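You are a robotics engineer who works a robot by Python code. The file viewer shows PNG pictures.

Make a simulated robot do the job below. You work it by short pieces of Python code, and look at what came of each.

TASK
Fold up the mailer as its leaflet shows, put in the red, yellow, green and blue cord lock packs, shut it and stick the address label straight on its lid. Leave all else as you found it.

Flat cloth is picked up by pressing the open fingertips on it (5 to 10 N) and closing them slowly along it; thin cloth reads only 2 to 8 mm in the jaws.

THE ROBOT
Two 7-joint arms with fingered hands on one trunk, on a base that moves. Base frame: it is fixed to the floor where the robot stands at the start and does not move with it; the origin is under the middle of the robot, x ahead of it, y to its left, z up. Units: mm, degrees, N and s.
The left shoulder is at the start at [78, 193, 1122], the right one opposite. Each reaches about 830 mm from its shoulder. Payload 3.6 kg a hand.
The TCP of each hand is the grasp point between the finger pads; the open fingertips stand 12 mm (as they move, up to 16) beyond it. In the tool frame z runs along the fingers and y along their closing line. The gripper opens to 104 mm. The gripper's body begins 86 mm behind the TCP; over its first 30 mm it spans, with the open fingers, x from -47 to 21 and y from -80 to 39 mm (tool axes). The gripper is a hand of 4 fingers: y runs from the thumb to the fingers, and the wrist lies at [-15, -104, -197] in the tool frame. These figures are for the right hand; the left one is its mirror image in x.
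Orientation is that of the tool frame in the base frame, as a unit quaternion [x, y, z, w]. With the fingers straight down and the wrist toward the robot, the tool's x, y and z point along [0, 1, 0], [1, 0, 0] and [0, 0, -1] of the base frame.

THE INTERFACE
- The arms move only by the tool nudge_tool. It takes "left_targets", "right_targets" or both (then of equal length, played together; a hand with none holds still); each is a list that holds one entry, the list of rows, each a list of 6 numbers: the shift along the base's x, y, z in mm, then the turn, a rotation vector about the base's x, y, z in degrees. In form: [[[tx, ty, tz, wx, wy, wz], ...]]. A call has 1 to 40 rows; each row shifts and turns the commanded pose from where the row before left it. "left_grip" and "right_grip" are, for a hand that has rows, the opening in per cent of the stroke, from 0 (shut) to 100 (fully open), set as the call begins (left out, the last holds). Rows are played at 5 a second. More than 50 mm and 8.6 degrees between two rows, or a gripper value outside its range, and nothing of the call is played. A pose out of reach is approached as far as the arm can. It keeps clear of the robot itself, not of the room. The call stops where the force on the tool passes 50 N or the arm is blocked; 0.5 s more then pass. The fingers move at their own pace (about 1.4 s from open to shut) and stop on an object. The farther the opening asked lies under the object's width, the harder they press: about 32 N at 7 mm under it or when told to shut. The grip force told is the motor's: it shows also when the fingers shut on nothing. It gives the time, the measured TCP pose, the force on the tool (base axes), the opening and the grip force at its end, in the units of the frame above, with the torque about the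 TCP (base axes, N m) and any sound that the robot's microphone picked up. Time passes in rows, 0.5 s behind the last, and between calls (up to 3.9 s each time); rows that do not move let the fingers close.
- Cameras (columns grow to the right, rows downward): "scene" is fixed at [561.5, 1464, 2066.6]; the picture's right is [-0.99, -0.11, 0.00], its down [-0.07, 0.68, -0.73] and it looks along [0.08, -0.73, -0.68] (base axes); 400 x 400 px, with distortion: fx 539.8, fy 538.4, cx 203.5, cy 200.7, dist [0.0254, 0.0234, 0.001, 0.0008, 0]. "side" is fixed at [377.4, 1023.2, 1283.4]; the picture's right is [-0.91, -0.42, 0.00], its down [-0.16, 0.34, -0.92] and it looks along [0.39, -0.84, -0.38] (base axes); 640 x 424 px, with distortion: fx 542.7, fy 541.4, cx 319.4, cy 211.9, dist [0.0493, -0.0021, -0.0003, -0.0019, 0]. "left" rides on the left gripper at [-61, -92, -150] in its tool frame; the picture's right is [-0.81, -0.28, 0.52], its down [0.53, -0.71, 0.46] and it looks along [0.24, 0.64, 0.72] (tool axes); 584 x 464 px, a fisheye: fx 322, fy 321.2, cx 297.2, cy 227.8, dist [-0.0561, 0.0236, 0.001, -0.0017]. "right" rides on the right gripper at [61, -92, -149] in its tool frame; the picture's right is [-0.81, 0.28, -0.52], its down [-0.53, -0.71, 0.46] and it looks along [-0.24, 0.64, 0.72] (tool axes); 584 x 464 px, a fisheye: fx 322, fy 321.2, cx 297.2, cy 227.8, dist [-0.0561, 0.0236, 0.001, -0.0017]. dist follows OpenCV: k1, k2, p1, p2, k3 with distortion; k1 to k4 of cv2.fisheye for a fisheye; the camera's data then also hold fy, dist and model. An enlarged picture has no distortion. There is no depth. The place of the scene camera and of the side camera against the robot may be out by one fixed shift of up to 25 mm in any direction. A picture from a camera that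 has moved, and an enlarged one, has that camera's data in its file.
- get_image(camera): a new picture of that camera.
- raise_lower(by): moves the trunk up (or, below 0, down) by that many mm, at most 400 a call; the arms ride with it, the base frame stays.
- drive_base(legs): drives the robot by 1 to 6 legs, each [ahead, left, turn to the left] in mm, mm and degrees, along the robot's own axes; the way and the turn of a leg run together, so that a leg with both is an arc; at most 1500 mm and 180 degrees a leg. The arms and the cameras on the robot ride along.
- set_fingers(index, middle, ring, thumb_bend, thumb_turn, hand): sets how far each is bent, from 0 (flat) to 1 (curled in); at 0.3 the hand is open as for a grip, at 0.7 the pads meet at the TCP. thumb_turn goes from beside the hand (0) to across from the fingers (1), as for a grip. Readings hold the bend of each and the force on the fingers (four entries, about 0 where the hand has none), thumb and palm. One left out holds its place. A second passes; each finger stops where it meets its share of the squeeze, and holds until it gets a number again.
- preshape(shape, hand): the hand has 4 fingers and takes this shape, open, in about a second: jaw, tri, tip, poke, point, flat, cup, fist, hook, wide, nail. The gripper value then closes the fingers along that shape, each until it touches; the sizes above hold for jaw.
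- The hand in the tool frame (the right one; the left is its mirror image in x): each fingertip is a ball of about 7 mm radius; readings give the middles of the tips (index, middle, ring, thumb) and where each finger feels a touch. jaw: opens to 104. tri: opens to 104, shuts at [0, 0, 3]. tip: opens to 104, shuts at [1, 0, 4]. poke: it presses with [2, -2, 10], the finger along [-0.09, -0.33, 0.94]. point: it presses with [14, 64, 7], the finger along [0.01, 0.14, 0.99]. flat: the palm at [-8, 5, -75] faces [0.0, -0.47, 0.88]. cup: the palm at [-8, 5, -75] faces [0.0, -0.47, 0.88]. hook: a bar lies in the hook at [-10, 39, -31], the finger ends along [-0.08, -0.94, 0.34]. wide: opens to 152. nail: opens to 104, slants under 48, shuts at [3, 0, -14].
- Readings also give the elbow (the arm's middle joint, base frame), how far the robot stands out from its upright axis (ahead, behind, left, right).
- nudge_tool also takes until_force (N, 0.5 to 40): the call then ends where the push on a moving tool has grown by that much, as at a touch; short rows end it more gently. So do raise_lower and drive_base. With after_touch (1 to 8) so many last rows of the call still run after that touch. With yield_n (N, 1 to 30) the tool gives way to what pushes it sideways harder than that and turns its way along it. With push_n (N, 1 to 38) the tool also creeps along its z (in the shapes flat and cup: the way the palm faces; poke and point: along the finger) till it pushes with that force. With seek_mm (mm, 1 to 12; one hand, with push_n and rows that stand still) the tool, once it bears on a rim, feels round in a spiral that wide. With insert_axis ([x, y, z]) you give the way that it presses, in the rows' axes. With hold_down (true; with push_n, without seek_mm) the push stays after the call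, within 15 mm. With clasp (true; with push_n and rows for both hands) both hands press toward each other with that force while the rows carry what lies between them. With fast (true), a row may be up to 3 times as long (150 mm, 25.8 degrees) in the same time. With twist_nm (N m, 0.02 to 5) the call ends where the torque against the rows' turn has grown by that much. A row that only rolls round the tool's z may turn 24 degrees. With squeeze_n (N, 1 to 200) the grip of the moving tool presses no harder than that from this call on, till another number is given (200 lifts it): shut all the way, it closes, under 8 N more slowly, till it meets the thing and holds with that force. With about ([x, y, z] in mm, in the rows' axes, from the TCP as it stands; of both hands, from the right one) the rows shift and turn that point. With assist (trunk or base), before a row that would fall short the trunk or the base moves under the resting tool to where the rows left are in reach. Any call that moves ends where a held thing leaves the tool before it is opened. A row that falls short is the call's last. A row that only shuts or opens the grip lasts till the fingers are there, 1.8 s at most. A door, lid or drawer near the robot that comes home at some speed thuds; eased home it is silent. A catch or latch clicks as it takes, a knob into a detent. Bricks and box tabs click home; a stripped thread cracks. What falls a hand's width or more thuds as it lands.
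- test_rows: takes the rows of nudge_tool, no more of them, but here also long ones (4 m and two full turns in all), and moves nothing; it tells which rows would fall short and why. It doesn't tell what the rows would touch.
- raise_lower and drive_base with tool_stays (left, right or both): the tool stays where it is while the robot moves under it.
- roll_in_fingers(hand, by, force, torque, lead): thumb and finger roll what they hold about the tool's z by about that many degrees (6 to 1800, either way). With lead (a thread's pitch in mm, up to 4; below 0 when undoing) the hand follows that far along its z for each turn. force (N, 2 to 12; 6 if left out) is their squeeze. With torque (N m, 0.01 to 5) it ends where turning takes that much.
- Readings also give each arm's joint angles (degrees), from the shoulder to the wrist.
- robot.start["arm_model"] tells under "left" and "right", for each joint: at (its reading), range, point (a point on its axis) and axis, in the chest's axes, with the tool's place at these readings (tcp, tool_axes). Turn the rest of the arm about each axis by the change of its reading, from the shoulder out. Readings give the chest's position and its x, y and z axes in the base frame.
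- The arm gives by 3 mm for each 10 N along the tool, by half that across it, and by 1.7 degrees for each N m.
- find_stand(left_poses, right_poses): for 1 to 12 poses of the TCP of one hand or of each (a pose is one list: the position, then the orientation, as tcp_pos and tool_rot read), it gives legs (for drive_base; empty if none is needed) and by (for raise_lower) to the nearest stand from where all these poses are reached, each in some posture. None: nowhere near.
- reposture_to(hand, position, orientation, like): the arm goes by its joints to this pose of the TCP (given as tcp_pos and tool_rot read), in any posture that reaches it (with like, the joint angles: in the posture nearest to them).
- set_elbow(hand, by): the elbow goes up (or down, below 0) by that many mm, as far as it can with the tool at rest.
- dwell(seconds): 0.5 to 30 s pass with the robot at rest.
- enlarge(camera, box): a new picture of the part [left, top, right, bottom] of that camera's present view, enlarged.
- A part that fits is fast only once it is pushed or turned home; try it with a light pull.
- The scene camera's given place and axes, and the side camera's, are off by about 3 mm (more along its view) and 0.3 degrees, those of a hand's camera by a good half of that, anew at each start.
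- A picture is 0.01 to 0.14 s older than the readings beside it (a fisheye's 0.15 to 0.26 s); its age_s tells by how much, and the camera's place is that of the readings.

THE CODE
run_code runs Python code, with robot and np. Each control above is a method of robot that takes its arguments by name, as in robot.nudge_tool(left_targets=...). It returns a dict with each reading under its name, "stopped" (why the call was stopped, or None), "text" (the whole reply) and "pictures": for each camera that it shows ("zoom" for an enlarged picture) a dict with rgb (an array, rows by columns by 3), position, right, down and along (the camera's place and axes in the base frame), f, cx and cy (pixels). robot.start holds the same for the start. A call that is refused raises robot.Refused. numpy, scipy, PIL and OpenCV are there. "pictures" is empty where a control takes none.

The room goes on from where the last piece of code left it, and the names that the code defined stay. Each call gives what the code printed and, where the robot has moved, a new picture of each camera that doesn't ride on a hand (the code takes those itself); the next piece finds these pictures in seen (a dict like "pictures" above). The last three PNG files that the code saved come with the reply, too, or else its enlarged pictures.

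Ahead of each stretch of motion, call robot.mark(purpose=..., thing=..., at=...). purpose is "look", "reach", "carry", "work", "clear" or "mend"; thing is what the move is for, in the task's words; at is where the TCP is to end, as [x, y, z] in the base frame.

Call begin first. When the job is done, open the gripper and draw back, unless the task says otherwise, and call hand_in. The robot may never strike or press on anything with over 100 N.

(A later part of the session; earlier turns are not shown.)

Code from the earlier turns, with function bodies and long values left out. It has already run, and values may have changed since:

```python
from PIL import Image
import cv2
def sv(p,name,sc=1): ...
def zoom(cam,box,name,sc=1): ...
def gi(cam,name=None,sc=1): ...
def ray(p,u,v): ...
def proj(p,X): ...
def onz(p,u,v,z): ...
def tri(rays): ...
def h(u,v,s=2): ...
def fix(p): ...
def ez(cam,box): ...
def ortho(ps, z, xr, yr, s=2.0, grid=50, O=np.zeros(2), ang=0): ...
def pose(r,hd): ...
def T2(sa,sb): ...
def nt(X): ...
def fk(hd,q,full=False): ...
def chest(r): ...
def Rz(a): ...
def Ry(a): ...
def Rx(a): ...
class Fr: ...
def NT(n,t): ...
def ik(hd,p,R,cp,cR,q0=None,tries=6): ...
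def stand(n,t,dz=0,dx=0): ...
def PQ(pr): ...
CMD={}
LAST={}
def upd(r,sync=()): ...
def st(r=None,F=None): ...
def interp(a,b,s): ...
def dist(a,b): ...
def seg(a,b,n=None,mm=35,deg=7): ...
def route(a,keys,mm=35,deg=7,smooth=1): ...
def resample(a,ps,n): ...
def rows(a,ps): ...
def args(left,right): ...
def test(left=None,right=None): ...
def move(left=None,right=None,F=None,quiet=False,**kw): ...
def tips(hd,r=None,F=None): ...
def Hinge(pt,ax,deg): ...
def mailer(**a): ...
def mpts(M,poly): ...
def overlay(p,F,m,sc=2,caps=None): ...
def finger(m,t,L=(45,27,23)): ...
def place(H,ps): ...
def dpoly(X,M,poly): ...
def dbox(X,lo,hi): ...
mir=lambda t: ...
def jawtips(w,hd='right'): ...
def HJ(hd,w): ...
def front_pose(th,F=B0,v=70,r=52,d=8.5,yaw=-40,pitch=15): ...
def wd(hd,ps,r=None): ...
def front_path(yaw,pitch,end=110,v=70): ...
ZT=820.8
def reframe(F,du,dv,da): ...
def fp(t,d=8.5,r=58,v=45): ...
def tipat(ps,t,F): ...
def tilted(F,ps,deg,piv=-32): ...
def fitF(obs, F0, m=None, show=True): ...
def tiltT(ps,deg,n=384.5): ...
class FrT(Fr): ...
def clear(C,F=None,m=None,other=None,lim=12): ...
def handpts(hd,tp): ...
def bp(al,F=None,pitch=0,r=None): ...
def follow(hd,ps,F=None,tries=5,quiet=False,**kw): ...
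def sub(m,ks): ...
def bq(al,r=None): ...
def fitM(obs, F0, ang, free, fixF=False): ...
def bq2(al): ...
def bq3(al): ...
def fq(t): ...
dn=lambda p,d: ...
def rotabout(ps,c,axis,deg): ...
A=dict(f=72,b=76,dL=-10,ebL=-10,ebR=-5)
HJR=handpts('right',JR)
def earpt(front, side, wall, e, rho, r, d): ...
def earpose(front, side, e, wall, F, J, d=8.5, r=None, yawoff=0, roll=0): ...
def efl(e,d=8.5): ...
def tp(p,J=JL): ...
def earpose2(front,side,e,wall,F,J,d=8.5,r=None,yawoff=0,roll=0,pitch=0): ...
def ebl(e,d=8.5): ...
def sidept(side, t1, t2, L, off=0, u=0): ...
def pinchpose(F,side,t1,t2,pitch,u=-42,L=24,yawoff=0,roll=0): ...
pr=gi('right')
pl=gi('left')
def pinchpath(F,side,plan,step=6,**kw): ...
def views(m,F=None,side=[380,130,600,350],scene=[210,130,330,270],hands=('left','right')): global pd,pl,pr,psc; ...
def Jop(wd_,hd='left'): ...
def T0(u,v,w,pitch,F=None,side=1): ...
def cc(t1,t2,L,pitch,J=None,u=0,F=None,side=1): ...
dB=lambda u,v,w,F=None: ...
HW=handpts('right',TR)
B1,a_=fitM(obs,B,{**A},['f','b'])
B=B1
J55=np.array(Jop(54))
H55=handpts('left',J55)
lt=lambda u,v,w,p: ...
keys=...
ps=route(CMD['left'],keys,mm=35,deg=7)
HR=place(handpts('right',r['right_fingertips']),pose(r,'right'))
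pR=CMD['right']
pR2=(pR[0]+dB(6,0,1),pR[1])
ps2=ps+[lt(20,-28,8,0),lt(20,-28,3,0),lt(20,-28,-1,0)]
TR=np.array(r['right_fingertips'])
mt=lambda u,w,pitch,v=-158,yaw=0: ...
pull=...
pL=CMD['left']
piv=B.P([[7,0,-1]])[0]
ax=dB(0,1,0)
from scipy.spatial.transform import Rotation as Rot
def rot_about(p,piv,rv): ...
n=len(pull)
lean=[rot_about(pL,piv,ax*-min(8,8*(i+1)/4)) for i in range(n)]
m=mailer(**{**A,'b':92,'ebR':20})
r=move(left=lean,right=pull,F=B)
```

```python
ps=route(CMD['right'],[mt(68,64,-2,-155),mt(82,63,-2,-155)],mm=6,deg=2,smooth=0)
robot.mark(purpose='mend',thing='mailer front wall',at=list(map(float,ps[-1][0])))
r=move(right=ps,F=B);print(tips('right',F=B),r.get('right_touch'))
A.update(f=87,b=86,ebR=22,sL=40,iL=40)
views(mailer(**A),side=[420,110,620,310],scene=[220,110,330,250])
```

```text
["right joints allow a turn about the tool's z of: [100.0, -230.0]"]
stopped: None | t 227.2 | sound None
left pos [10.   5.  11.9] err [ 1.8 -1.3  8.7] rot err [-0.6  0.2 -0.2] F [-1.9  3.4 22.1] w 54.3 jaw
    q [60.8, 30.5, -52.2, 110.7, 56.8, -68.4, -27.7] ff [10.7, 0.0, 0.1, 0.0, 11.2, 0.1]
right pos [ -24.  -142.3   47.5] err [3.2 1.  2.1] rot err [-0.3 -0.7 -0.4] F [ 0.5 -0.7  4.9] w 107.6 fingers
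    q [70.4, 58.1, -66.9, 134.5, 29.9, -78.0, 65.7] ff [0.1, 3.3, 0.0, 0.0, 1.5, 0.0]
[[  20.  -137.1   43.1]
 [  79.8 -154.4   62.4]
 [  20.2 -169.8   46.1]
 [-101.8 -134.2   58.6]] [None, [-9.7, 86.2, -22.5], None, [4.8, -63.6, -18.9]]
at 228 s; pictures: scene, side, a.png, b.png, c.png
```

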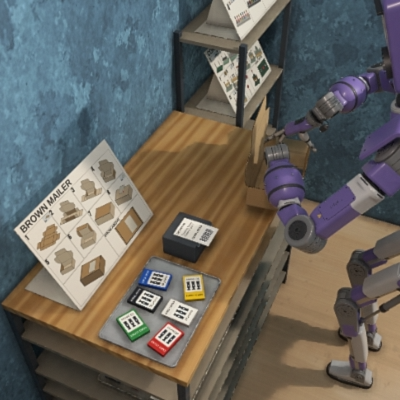

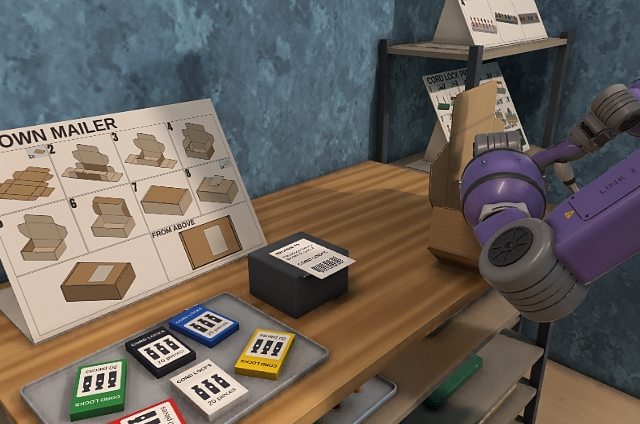

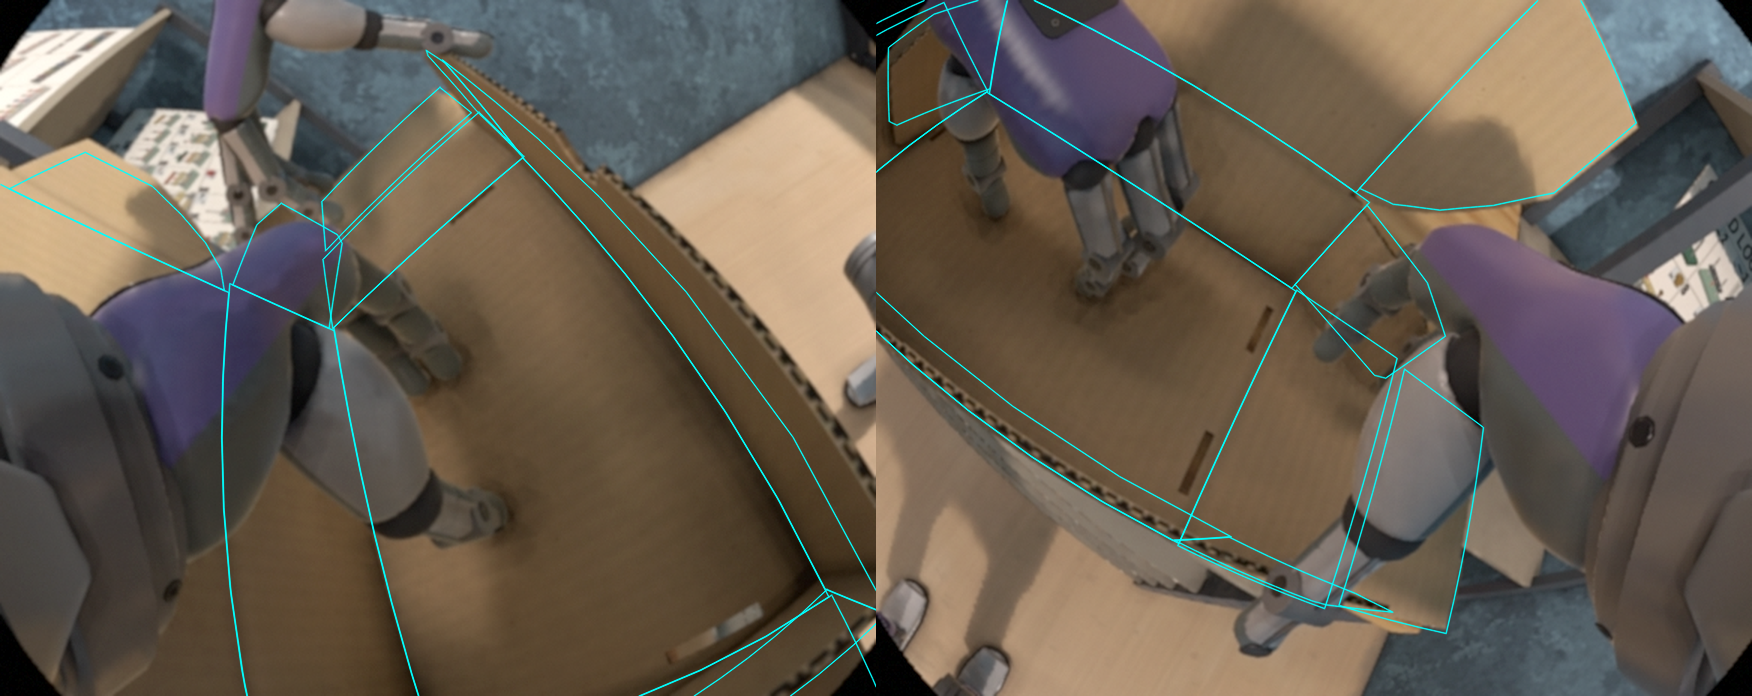

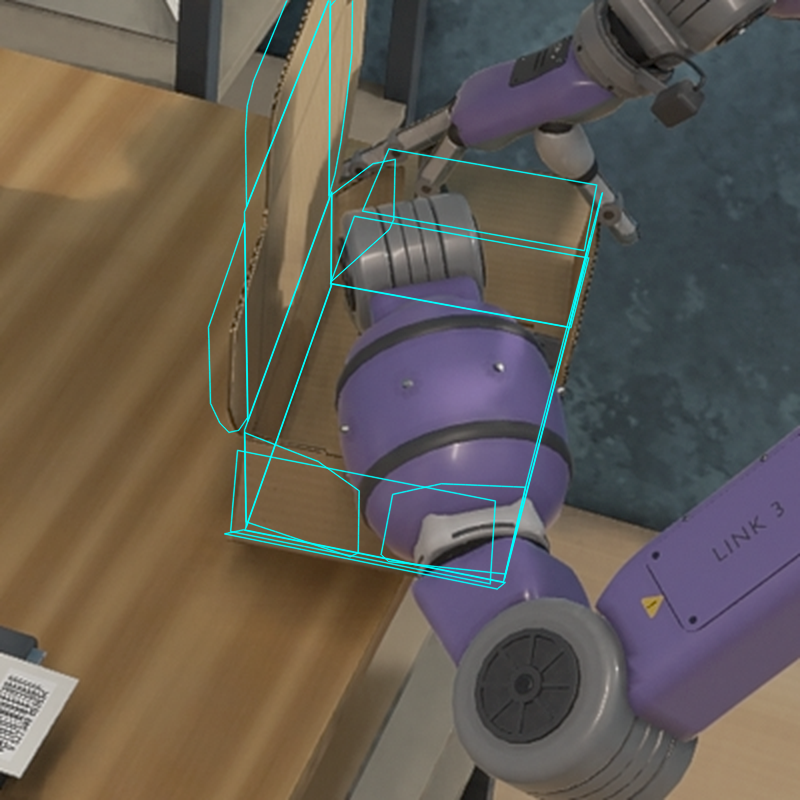

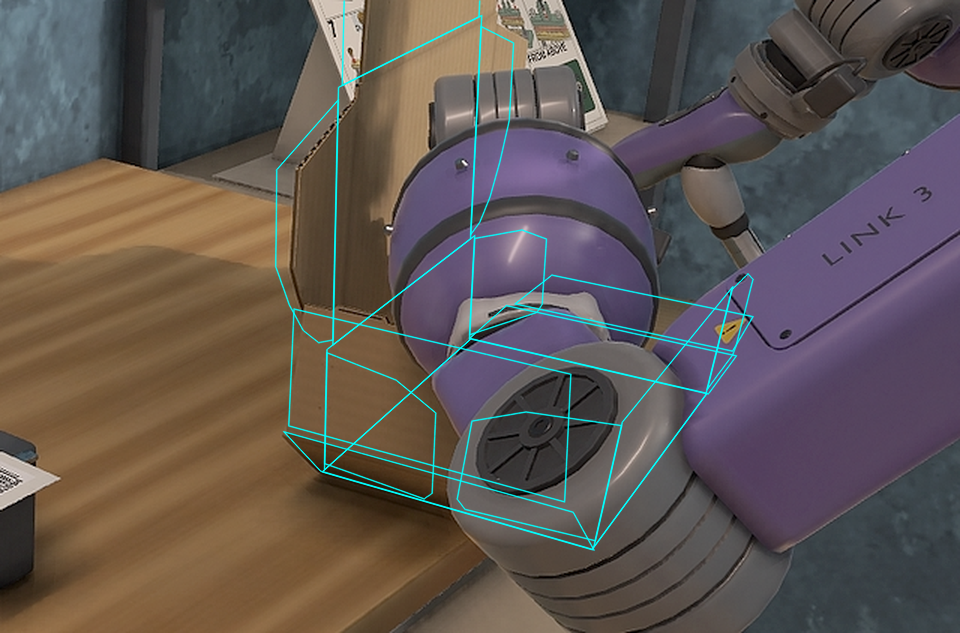

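```python
A.update(f=85,b=87,sL=38,iL=45)
U=-8
lt=lambda u,v,w,p:B.pose((u,v,w),-90,p,0,tip=J55[1])
cc2=lambda t1,t2,L,p,J=J55:B.pose(sidept(1,t1,t2,L,8.5,U),-90,p,0,tip=J[1])
keys=[B.pose((18,-26,30),-90,0,7,tip=J55[1]),B.pose((8,-10,110),-90,0,3,tip=J55[1]),lt(0,60,166,0),lt(-5,165,170,2),lt(U,212,156,14),lt(U,222,125,26),lt(U,204,113,29)]
seq=[(52,48,59,30),(66,53,58,30),(80,59,57,30),(89,67,55,29),(91,80,53,27),(91,94,51,24)]
ps=route(CMD['left'],keys+[cc2(*x)+(22,) for x in seq],mm=38,deg=7)
m=mailer(**A);HR=place(HW,pose(LAST['r'],'right'))
for q in ps:print(tp(q,J55[[1,1,0,3]]),clear(place(H55,q),B,m,HR,lim=12))
print(len(ps),robot.test_rows(**args(ps,None)[0])['text'][:80])
```

```text
[[18.0, -25.0, 29.0], [1.0, -25.0, 27.0], [6.0, 44.0, 29.0]] []
[[15.0, -21.0, 57.0], [-2.0, -21.0, 55.0], [3.0, 49.0, 56.0]] []
[[11.0, -15.0, 83.0], [-6.0, -15.0, 82.0], [-0.0, 54.0, 83.0]] []
[[8.0, -6.0, 108.0], [-9.0, -6.0, 107.0], [-4.0, 64.0, 108.0]] []
[[5.0, 13.0, 129.0], [-12.0, 13.0, 128.0], [-6.0, 83.0, 129.0]] []
[[3.0, 37.0, 147.0], [-15.0, 37.0, 147.0], [-9.0, 106.0, 148.0]] []
[[0.0, 63.0, 162.0], [-17.0, 63.0, 162.0], [-11.0, 132.0, 162.0]] []
[[-2.0, 95.0, 167.0], [-19.0, 95.0, 167.0], [-13.0, 164.0, 167.0]] []
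[[-3.0, 130.0, 169.0], [-21.0, 130.0, 169.0], [-15.0, 199.0, 168.0]] []
[[-5.0, 162.0, 168.0], [-22.0, 162.0, 168.0], [-17.0, 231.0, 165.0]] []
[[-7.0, 188.0, 163.0], [-24.0, 188.0, 163.0], [-18.0, 257.0, 154.0]] []
[[-8.0, 207.0, 154.0], [-25.0, 207.0, 154.0], [-19.0, 275.0, 138.0]] []
[[-8.0, 217.0, 141.0], [-25.0, 217.0, 141.0], [-20.0, 282.0, 117.0]] []
[[-8.0, 216.0, 126.0], [-25.0, 216.0, 126.0], [-20.0, 279.0, 97.0]] []
[[-8.0, 204.0, 117.0], [-25.0, 204.0, 117.0], [-20.0, 265.0, 85.0]] ['iL:middleD 1']
[[-8.0, 186.0, 118.0], [-25.0, 186.0, 119.0], [-20.0, 247.0, 85.0]] ['iL:indexD -3']
[[-8.0, 168.0, 123.0], [-25.0, 168.0, 123.0], [-20.0, 228.0, 89.0]] []
[[-8.0, 150.0, 126.0], [-25.0, 150.0, 127.0], [-20.0, 210.0, 92.0]] ['iL:thumbD 11']
[[-8.0, 132.0, 127.0], [-25.0, 132.0, 128.0], [-20.0, 192.0, 93.0]] ['iL:thumbD -7']
[[-8.0, 113.0, 126.0], [-25.0, 113.0, 126.0], [-20.0, 174.0, 92.0]] ['iL:thumbD -9']
[[-8.0, 97.0, 122.0], [-25.0, 97.0, 122.0], [-20.0, 157.0, 88.0]] ['iL:thumbP 1']
[[-8.0, 84.0, 116.0], [-25.0, 84.0, 116.0], [-20.0, 145.0, 83.0]] ['iL:thumbP 9']
[[-8.0, 74.0, 108.0], [-25.0, 74.0, 108.0], [-20.0, 135.0, 75.0]] ['efL:thumbD 1']
[[-8.0, 67.0, 96.0], [-25.0, 67.0, 96.0], [-20.0, 129.0, 65.0]] ['efL:thumbD -7']
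[[-8.0, 64.0, 82.0], [-25.0, 64.0, 82.0], [-20.0, 128.0, 55.0]] ['efL:thumbD -9']
25 every row is in reach
left fingertips at the last pose, as now bent (base frame)
at 228 s; pictures: scene, side
```

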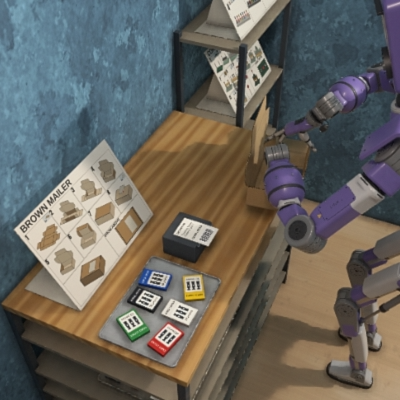

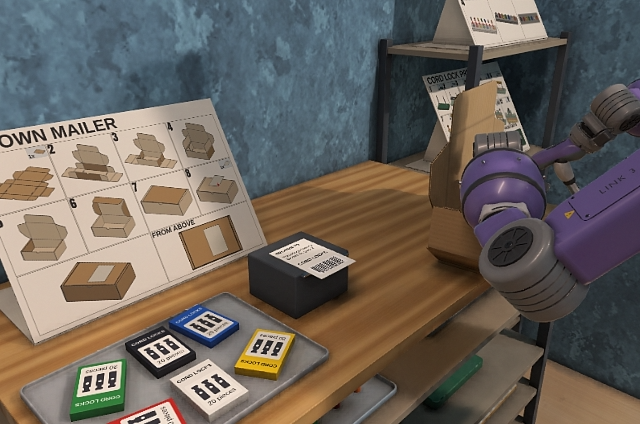

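```python
pR=CMD['right'];pR2=(pR[0]+dB(3,0,-1),pR[1])
robot.mark(purpose='reach',thing='mailer left inner side wall',at=list(map(float,ps[13][0])))
r=move(right=[pR2],F=B,quiet=True)
r=follow('left',ps[:14],F=B)
views(mailer(**A),side=[420,110,620,310],scene=[220,110,330,250])
```

```text
stopped: None | t 231.8 | sound None
left pos [-14.9 248.1 111.5] err [ 4.4 -1.3 -3.5] rot err [-0.1  0.2  0. ] F [ 0.3 -0.6 -0.2] w 54.1 jaw
    q [21.3, 63.7, 2.0, 109.2, 122.7, -71.7, -73.1] ff [0.0, 0.1, 0.0, 0.0, 0.0, 0.1]
right pos [ -21.6 -143.6   44. ] err [ 2.4 -0.1 -0.4] rot err [-0.2 -0.  -0.3] F [ 0.6 -1.6  1.4] w 107.9 fingers
    q [70.4, 57.7, -67.0, 133.7, 30.1, -77.8, 65.3] ff [0.1, 1.1, 0.0, 0.0, 0.0, 0.0]
at 232 s; pictures: scene, side, a.png, b.png, c.png
```

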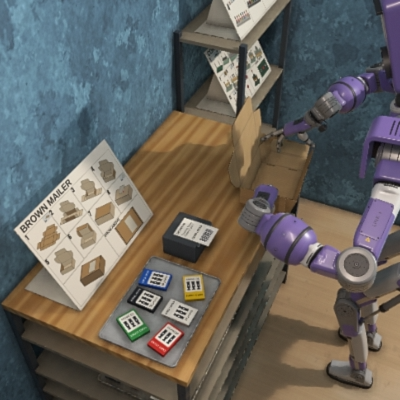

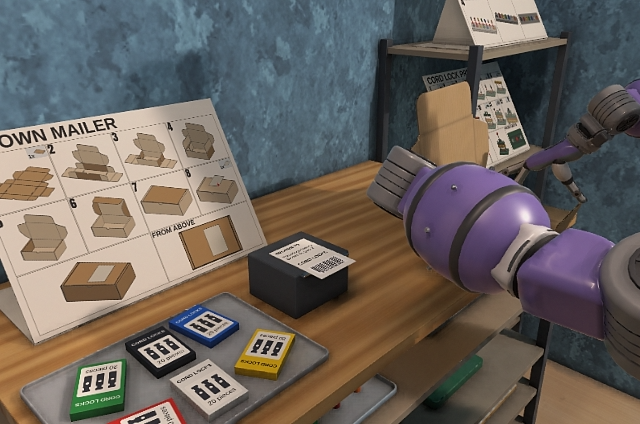

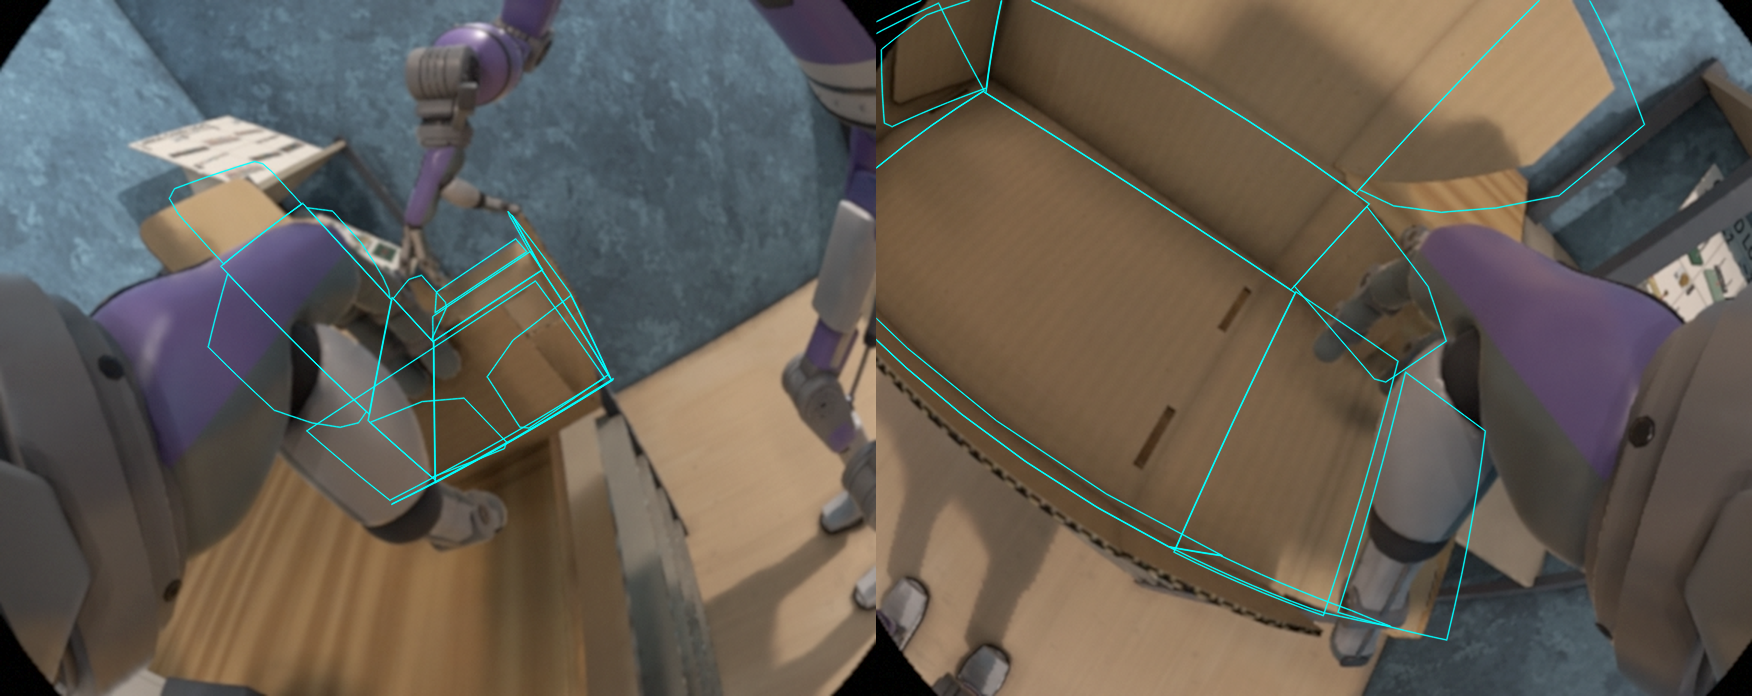

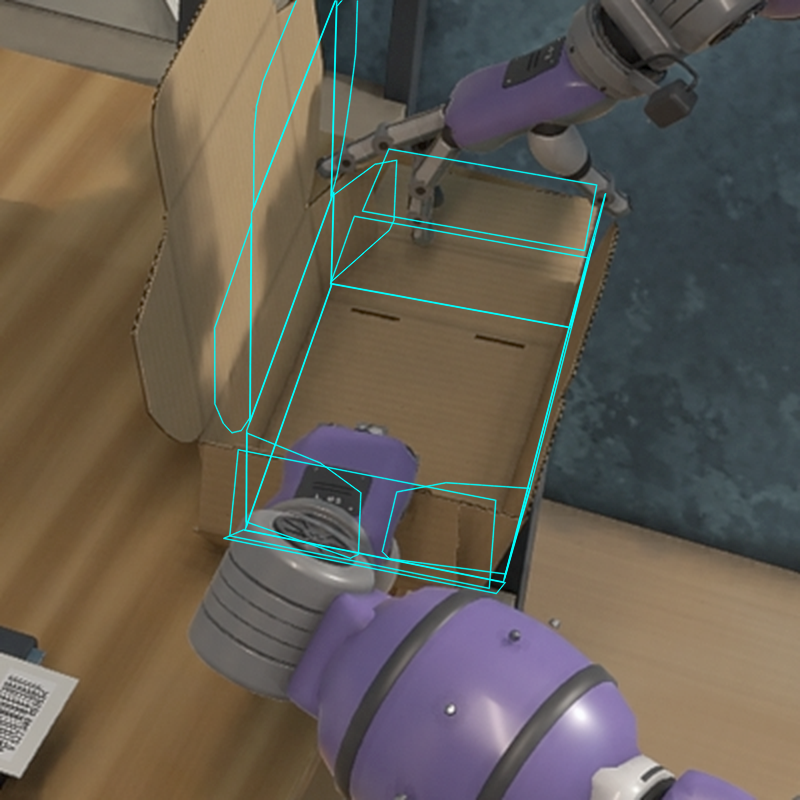

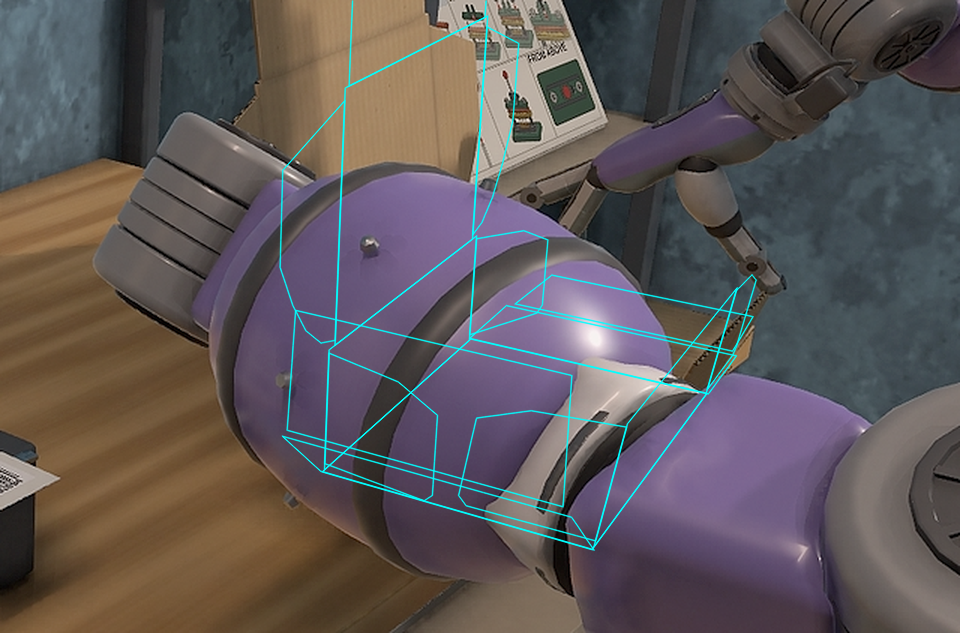

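```python
r=LAST['r'];print(r['right_bend'],r['right_fingertips'],r.get('right_touch'));print(tips('right',F=B))
obs=[(pr,373,288,1.5,'base',(56,-115)),(pr,345,329,1.5,'base',(25,-115)),(pr,295,408,1.5,'base',(-25,-115)),(pr,263,467,1.5,'base',(-56,-115)),
(psc,352,310,2,'base',(56,-115)),(psc,399,319,2,'base',(25,-115)),(psc,476,337,2,'base',(-25,-115)),(psc,524,346,2,'base',(-56,-115)),(psc,134,335,2,'dL',(218,177)),(pr,738,91,1.5,'dR',(218,-177)),(pr,444,630,1.5,'efR',(-134,-192)),(psc,203,442,2,'iL',(71,278)),(psc,199,525,2,'sL',(78,197))]
B1,a_=fitM(obs,B,{**A,'f':72,'b':75},['f','b','sL','iL'])
m=mailer(**{**a_,'ebR':10})
im=Image.new('RGB',(1752,696));im.paste(overlay(pl,B1,m,1.5),(0,0));im.paste(overlay(pr,B1,m,1.5),(876,0));im.save('a.png');overlay(psc,B1,m,2).save('b.png')
print(tips('left',F=B1),tips('right',F=B1))
```

```text
[0.42, 0.03, 0.42, 0.0, 1.0] [[5.5, 44.1, 3.4], [-11.4, 101.2, -14.6], [-27.2, 44.4, 0.5], [-32.5, -72.1, -11.6]] [None, [-5.8, 83.8, -25.8], None, None]
[[  22.4 -138.3   39.1]
 [  80.  -155.4   55.2]
 [  22.7 -171.    42.1]
 [ -93.4 -175.6   58.1]]
frame n,t [431.5 177.6] ang 3.3 {'f': 77.6, 'b': 80.6, 'dL': -4.0, 'ebL': 76.0, 'ebR': 22.0, 'efL': 79.0, 'sL': 46.2, 'iL': 34.3} res [ 4.9  4.1  2.8  0.7  2.4  1.2  1.2  0.2 36.8 53.6  3.2  7.2 10. ]
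[[-46.4 197.  122.6]
 [-30.6 199.3 122.3]
 [-13.4 200.3 126.4]
 [-46.1 259.7  94.6]] [[  22.2 -153.    39.1]
 [  80.9 -165.9   55.2]
 [  24.8 -185.6   42.1]
 [ -90.6 -198.8   58.1]]
at 232 s; pictures: a.png, b.png
```

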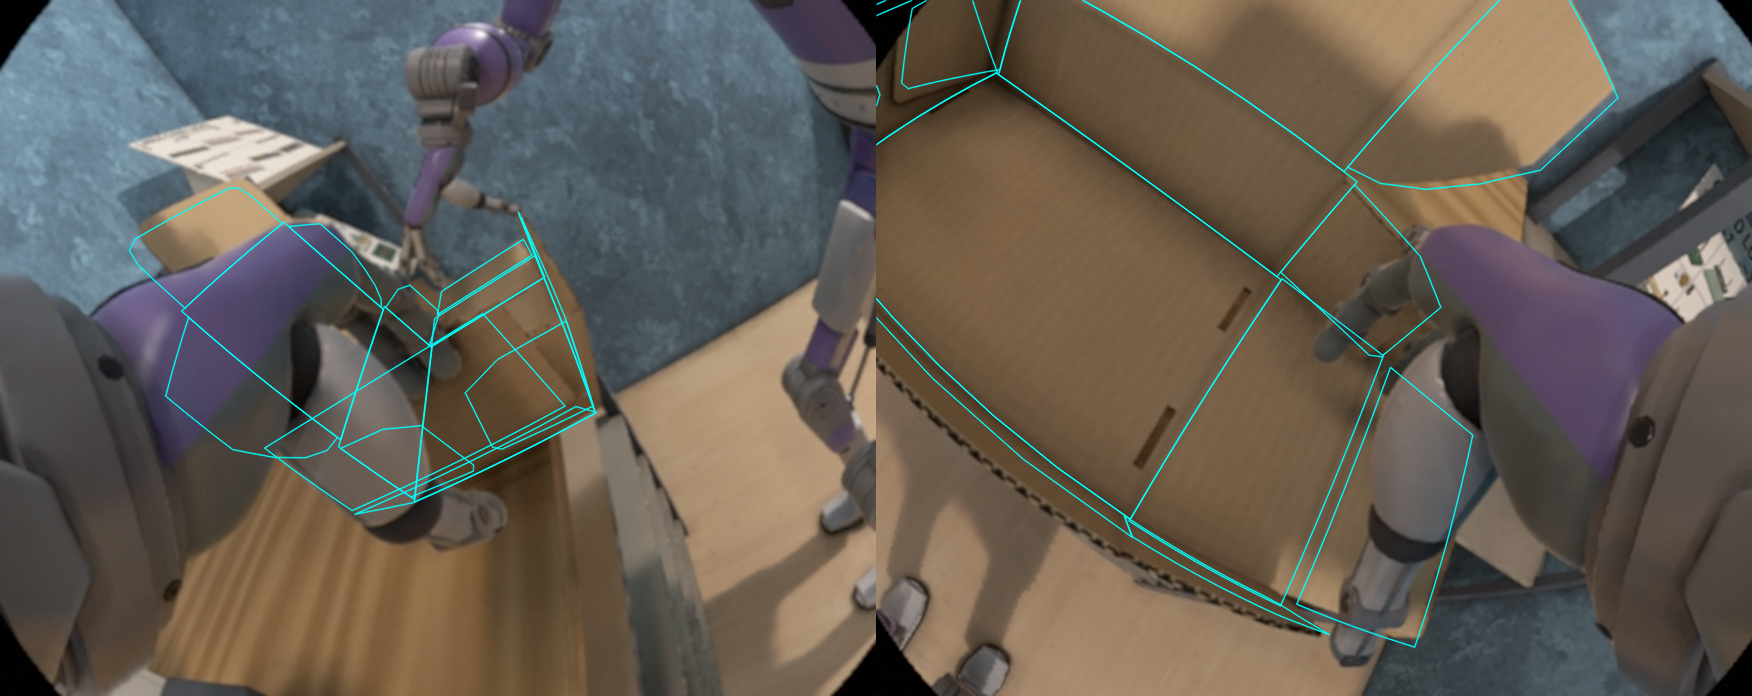

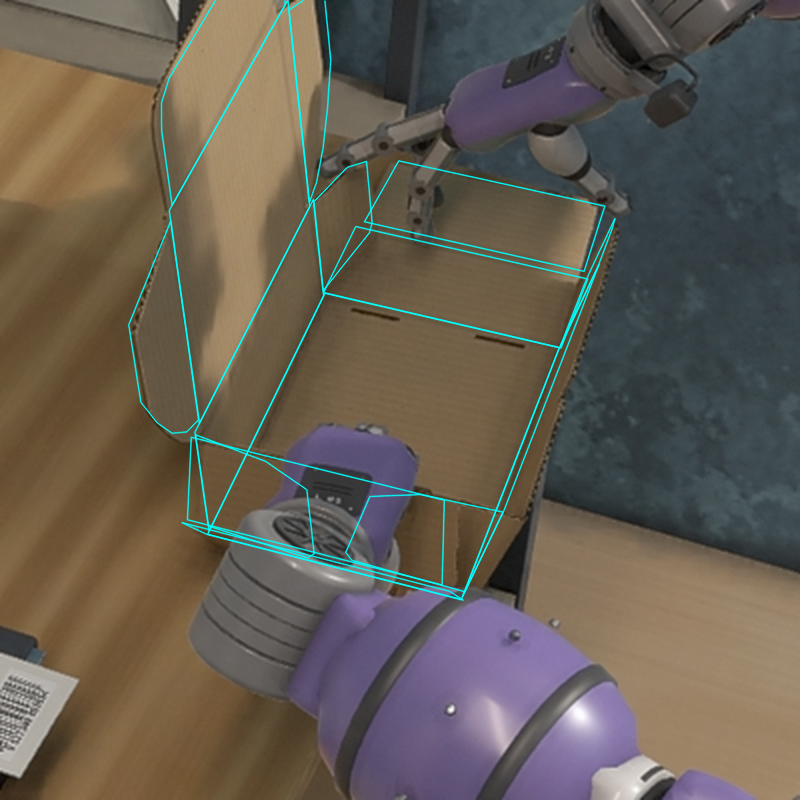

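```python
obs2=[o for o in obs if o[4] not in('dL','dR')]+[(psc,134,335,2,'dL',(271,177)),(pr,738,91,1.5,'dR',(271,-177)),(psc,527,516,2,'front',(-152,119))]
B1,a_=fitM(obs2,B,{**A,'f':72,'b':75},['f','b','sL','iL'])
B=B1;A.update(a_)
s1=ez('scene',[200,50,300,150]);s2=ez('side',[420,30,600,230])
def mark3(p,pts,sc,col=(255,0,0)):
    im=np.array(overlay(p,B,mailer(**A),sc))
    for seg_ in pts:
        X=np.array([list(NT(n,t))+[z] for n,t,z in seg_]);X=np.vstack([np.linspace(X[i],X[i+1],8) for i in range(len(X)-1)])
        uv=(proj(p,X)+.5)*sc-.5;cv2.polylines(im,[np.round(uv*8).astype(np.int32)],False,col,1,cv2.LINE_AA,3)
    return Image.fromarray(im)
post=[[(n,t,780),(n,t,1157)] for n in(670,700) for t in(-124,-154)]+[[(383,-110,ZT),(965,-110,ZT)]]
mark3(s1,post,2.2).save('a.png');mark3(s2,post,1.6).save('b.png');mark3(pr,post,1.5).save('c.png')
```

```text
frame n,t [428.  179.9] ang 5.0 {'f': 73.6, 'b': 80.0, 'dL': -4.0, 'ebL': 76.0, 'ebR': 22.0, 'efL': 79.0, 'sL': 49.5, 'iL': 28.6} res [1.5 1.  1.  0.3 0.6 0.9 0.5 0.8 3.5 0.7 2.3 1.5 3.7 1.4]
at 232 s; pictures: a.png, b.png, c.png
```

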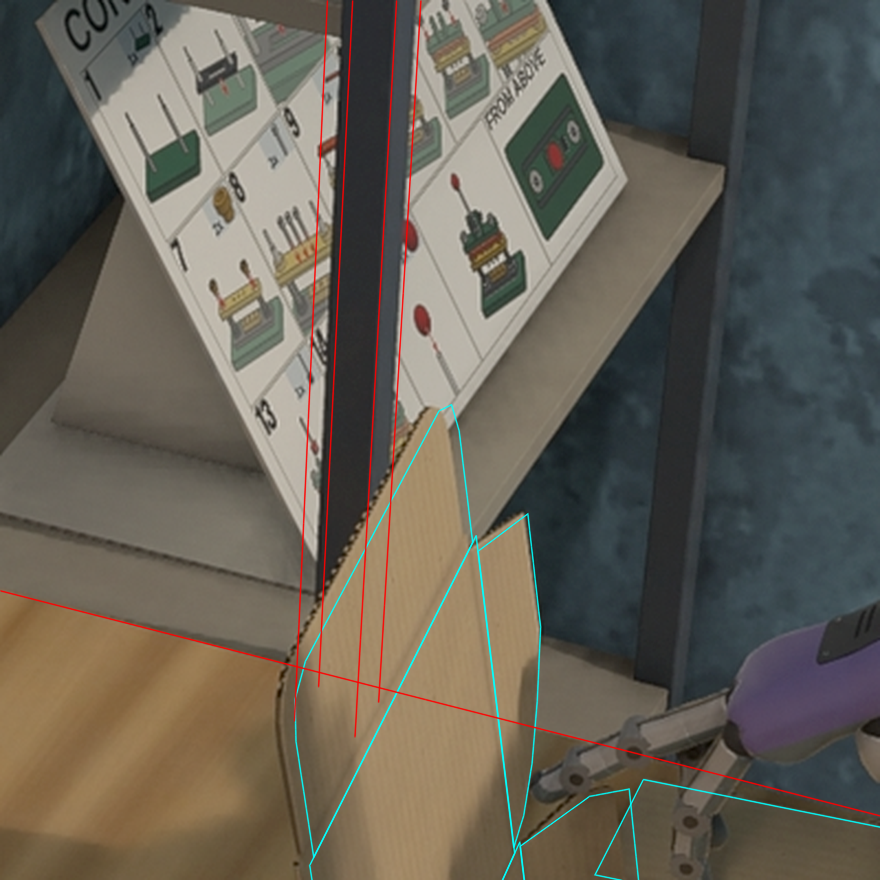

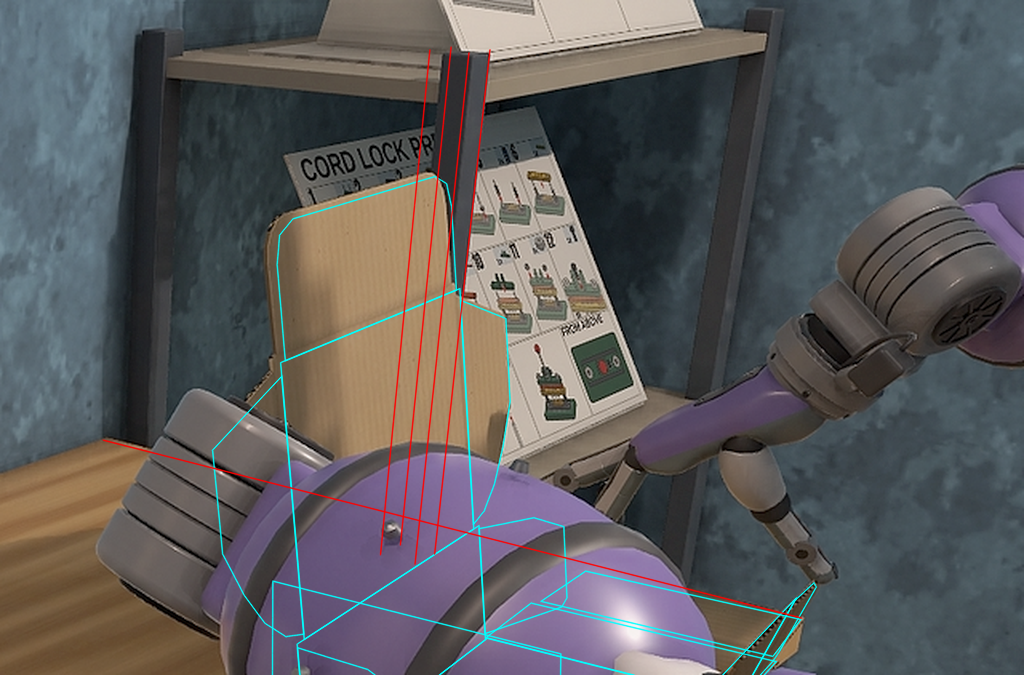

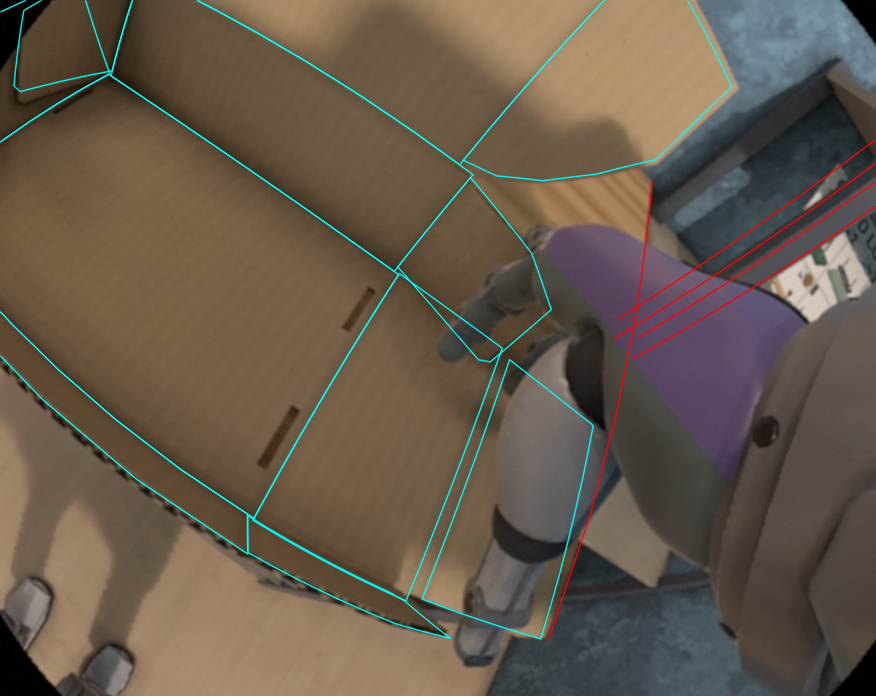

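```python
r=LAST['r'];p=CMD['right'];HW=handpts('right',r['right_fingertips'])
VP=-55
fw=lambda f,rr,pitch,F=None,v=None:(F or B).pose((-77-rr*np.cos(np.radians(f)),VP if v is None else v,-1.5+rr*np.sin(np.radians(f))),0,pitch,0,tip=[0,0,3.5])
hover=fw(74,125,14)
ps=route(p,[(p[0]+dB(10,0,8),p[1]),(p[0]+dB(10,0,26),p[1]),(p[0]+dB(-22,8,62),p[1]),hover],mm=30,deg=7)
m=mailer(**{**A,'ebR':10})
for q in ps:print(np.round(B.inv(q[0])),clear(place(HW,q),B,m,lim=6))
robot.mark(purpose='reach',thing='mailer front wall',at=list(map(float,fw(74,50,14)[0])))
pL=CMD['left'];pL2=(pL[0]+dB(0,14,0),pL[1])
r=move(right=ps,left=seg(pL,pL2,3)+[pL2]*(len(ps)-3),F=B)
r=robot.preshape(shape='jaw',hand='right');LAST['r']=r;print(r['right_bend'],r['right_fingertips'])
views(mailer(**{**A,'ebR':10}),side=[420,110,620,310],scene=[220,110,330,250])
```

```text
[ -18. -164.   55.] ['ebR:middleD -4']
[ -19. -163.   70.] ['ebR:middleD 6']
[ -31. -160.   88.] []
[ -46. -152.  103.] []
[ -60. -136.  110.] []
[ -73. -116.  113.] []
[-86. -95. 116.] []
[-99. -75. 119.] []
[-112.  -55.  122.] []
['right hand out of reach, approached as far as the arm can: row 5 (row 5: joint 4 at its end (1 is at the shoulder); short by 16.0 mm and 2.0 degrees)', "left joints allow a turn about the tool's z of: [130.0, -100.0]", "right joints allow a turn about the tool's z of: [80.0, -250.0]"]
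stopped: None | t 234.1 | sound None
left pos [-35.  242.7 113.8] err [ 3.  -0.4 -1.2] rot err [0.1 0.2 0. ] F [-0.3  0.1  0.4] w 54.1 jaw
    q [19.2, 64.3, 4.6, 108.0, 123.8, -73.3, -74.5] ff [0.0, 0.1, 0.0, 0.0, 0.0, 0.0]
right pos [ -47.2 -146.6  104.8] err [  42.4 -104.   -17.3] rot err [ 2.8 14.2  2.5] F [-0.2 -0.1  1.2] w 107.9 fingers
    q [75.2, 56.7, -62.8, 143.8, 36.1, -89.5, 68.6] ff [0.1, 0.1, 0.1, 0.0, 0.1, 0.0]
[0.3, 0.29, 0.31, 0.25, 0.98] [[7.2, 58.3, 2.9], [-9.8, 61.3, 3.8], [-27.4, 59.3, 0.3], [-0.9, -60.0, 0.2]]
at 235 s; pictures: scene, side, a.png, b.png, c.png
```

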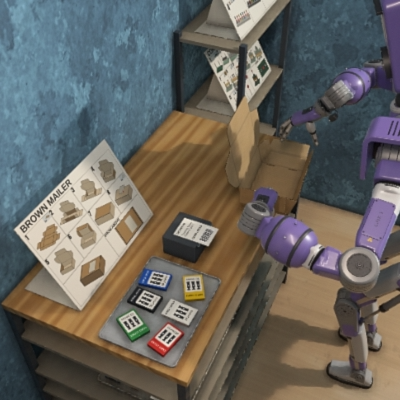

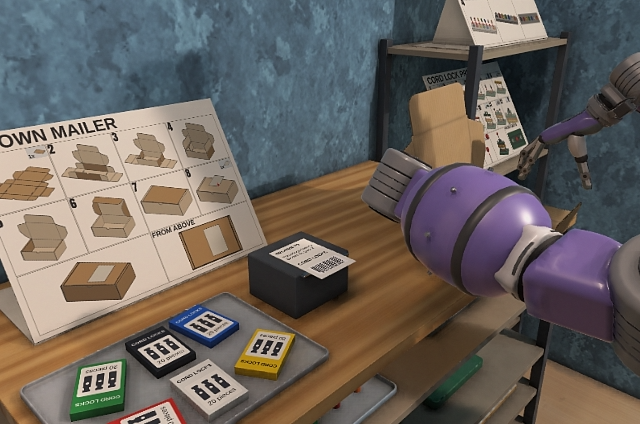

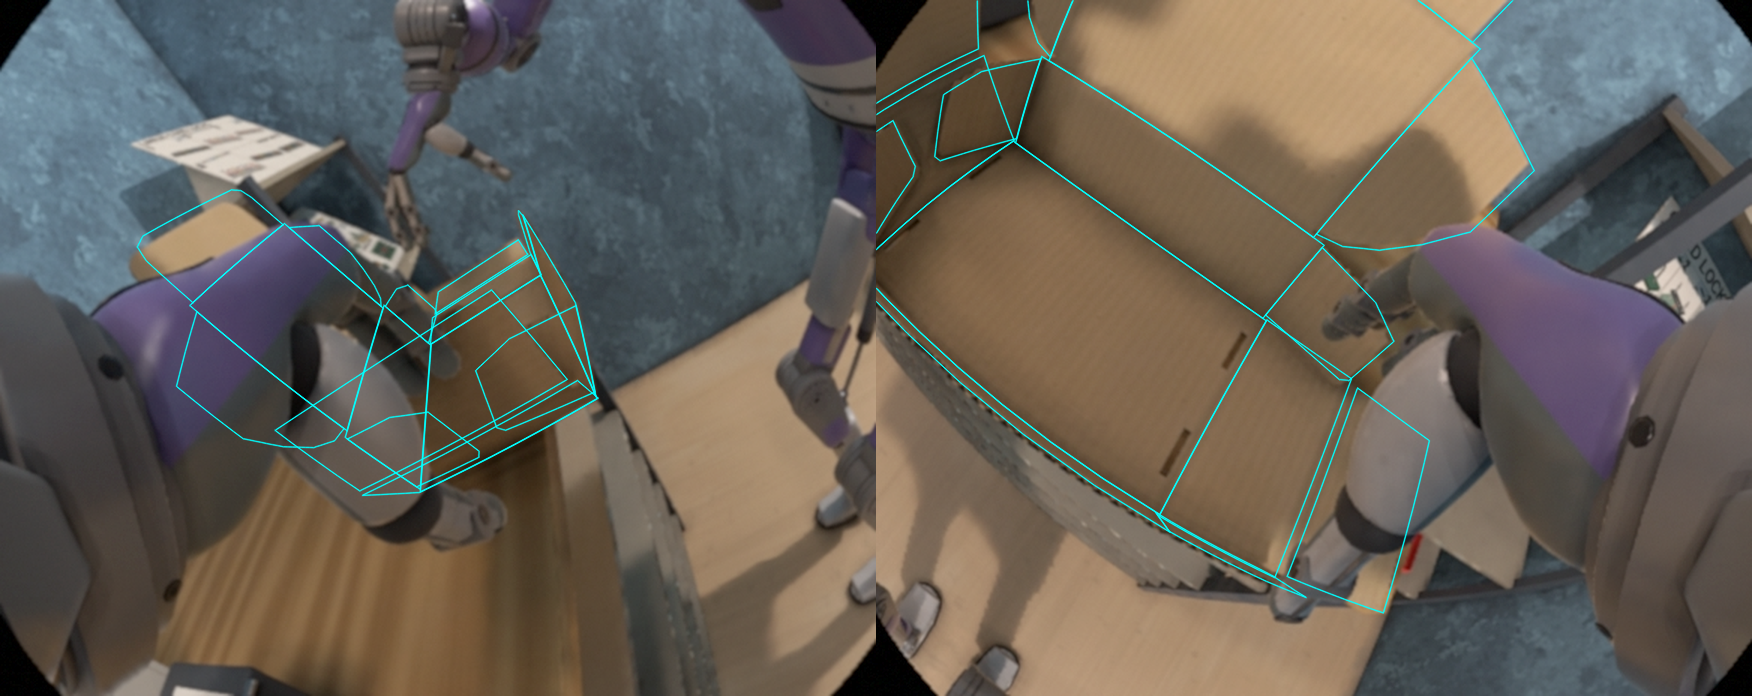

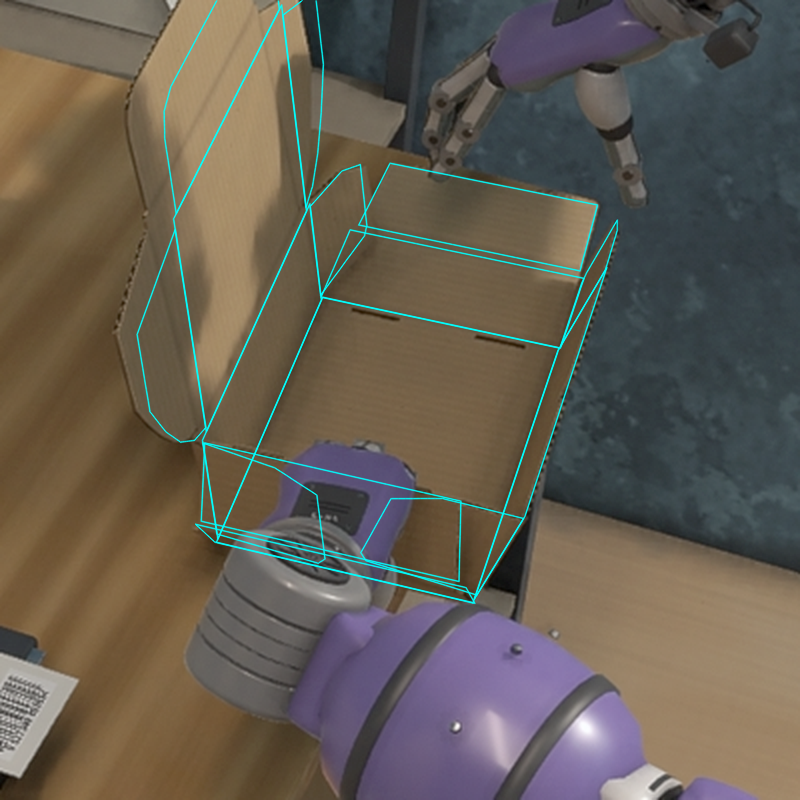

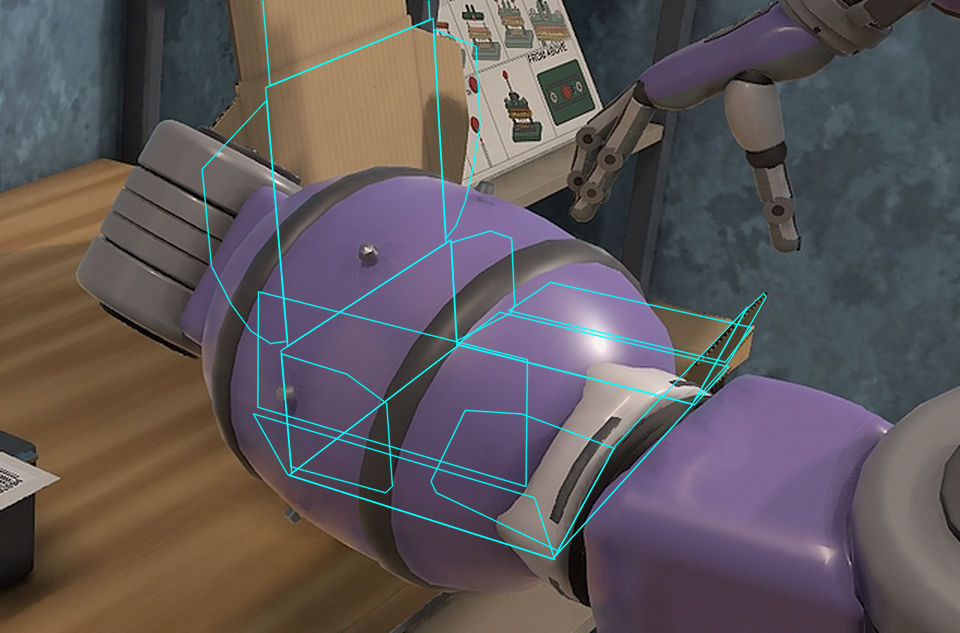

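```python
A.update(b=76.5,ebR=8)
r=LAST['r'];CMD['right']=pose(r,'right');CMD['left']=pose(r,'left')
VP=-40
TP=lambda F,u,v,w,pitch,yaw=0,roll=0:F.pose((u,v,w),yaw,pitch,roll,tip=[0,0,3.5])
ps=route(CMD['right'],[TP(B,-46,-90,100,-5),TP(B,-56,VP,90,-6),TP(B,-60,VP,48,-4)],mm=25,deg=7)
m=mailer(**A)
for q in ps:print(np.round(B.inv(q[0])),wd('right',[q]),clear(place(HJR,q),B,m,lim=8))
print(robot.test_rows(**args(None,ps)[0])['text'][:200])
```

```text
[ -47. -128.  104.] [248] []
[ -46. -109.  104.] [256] []
[-47. -91. 103.] [263] []
[-49. -73. 100.] [268] []
[-52. -57.  97.] [273] []
[-55. -44.  89.] [277] []
[-58. -40.  72.] [280] []
[-60. -40.  51.] [283] ['front:thumbD 4']
every row is in reach
right fingertips at the last pose, as now bent (base frame): [[452.0, 6.0, 867.0], [450.0, -12.0, 866.0], [445.0, -27.0, 870.0], [335.0, 26.0, 878.0]]
at 235 s; pictures: scene, side
```

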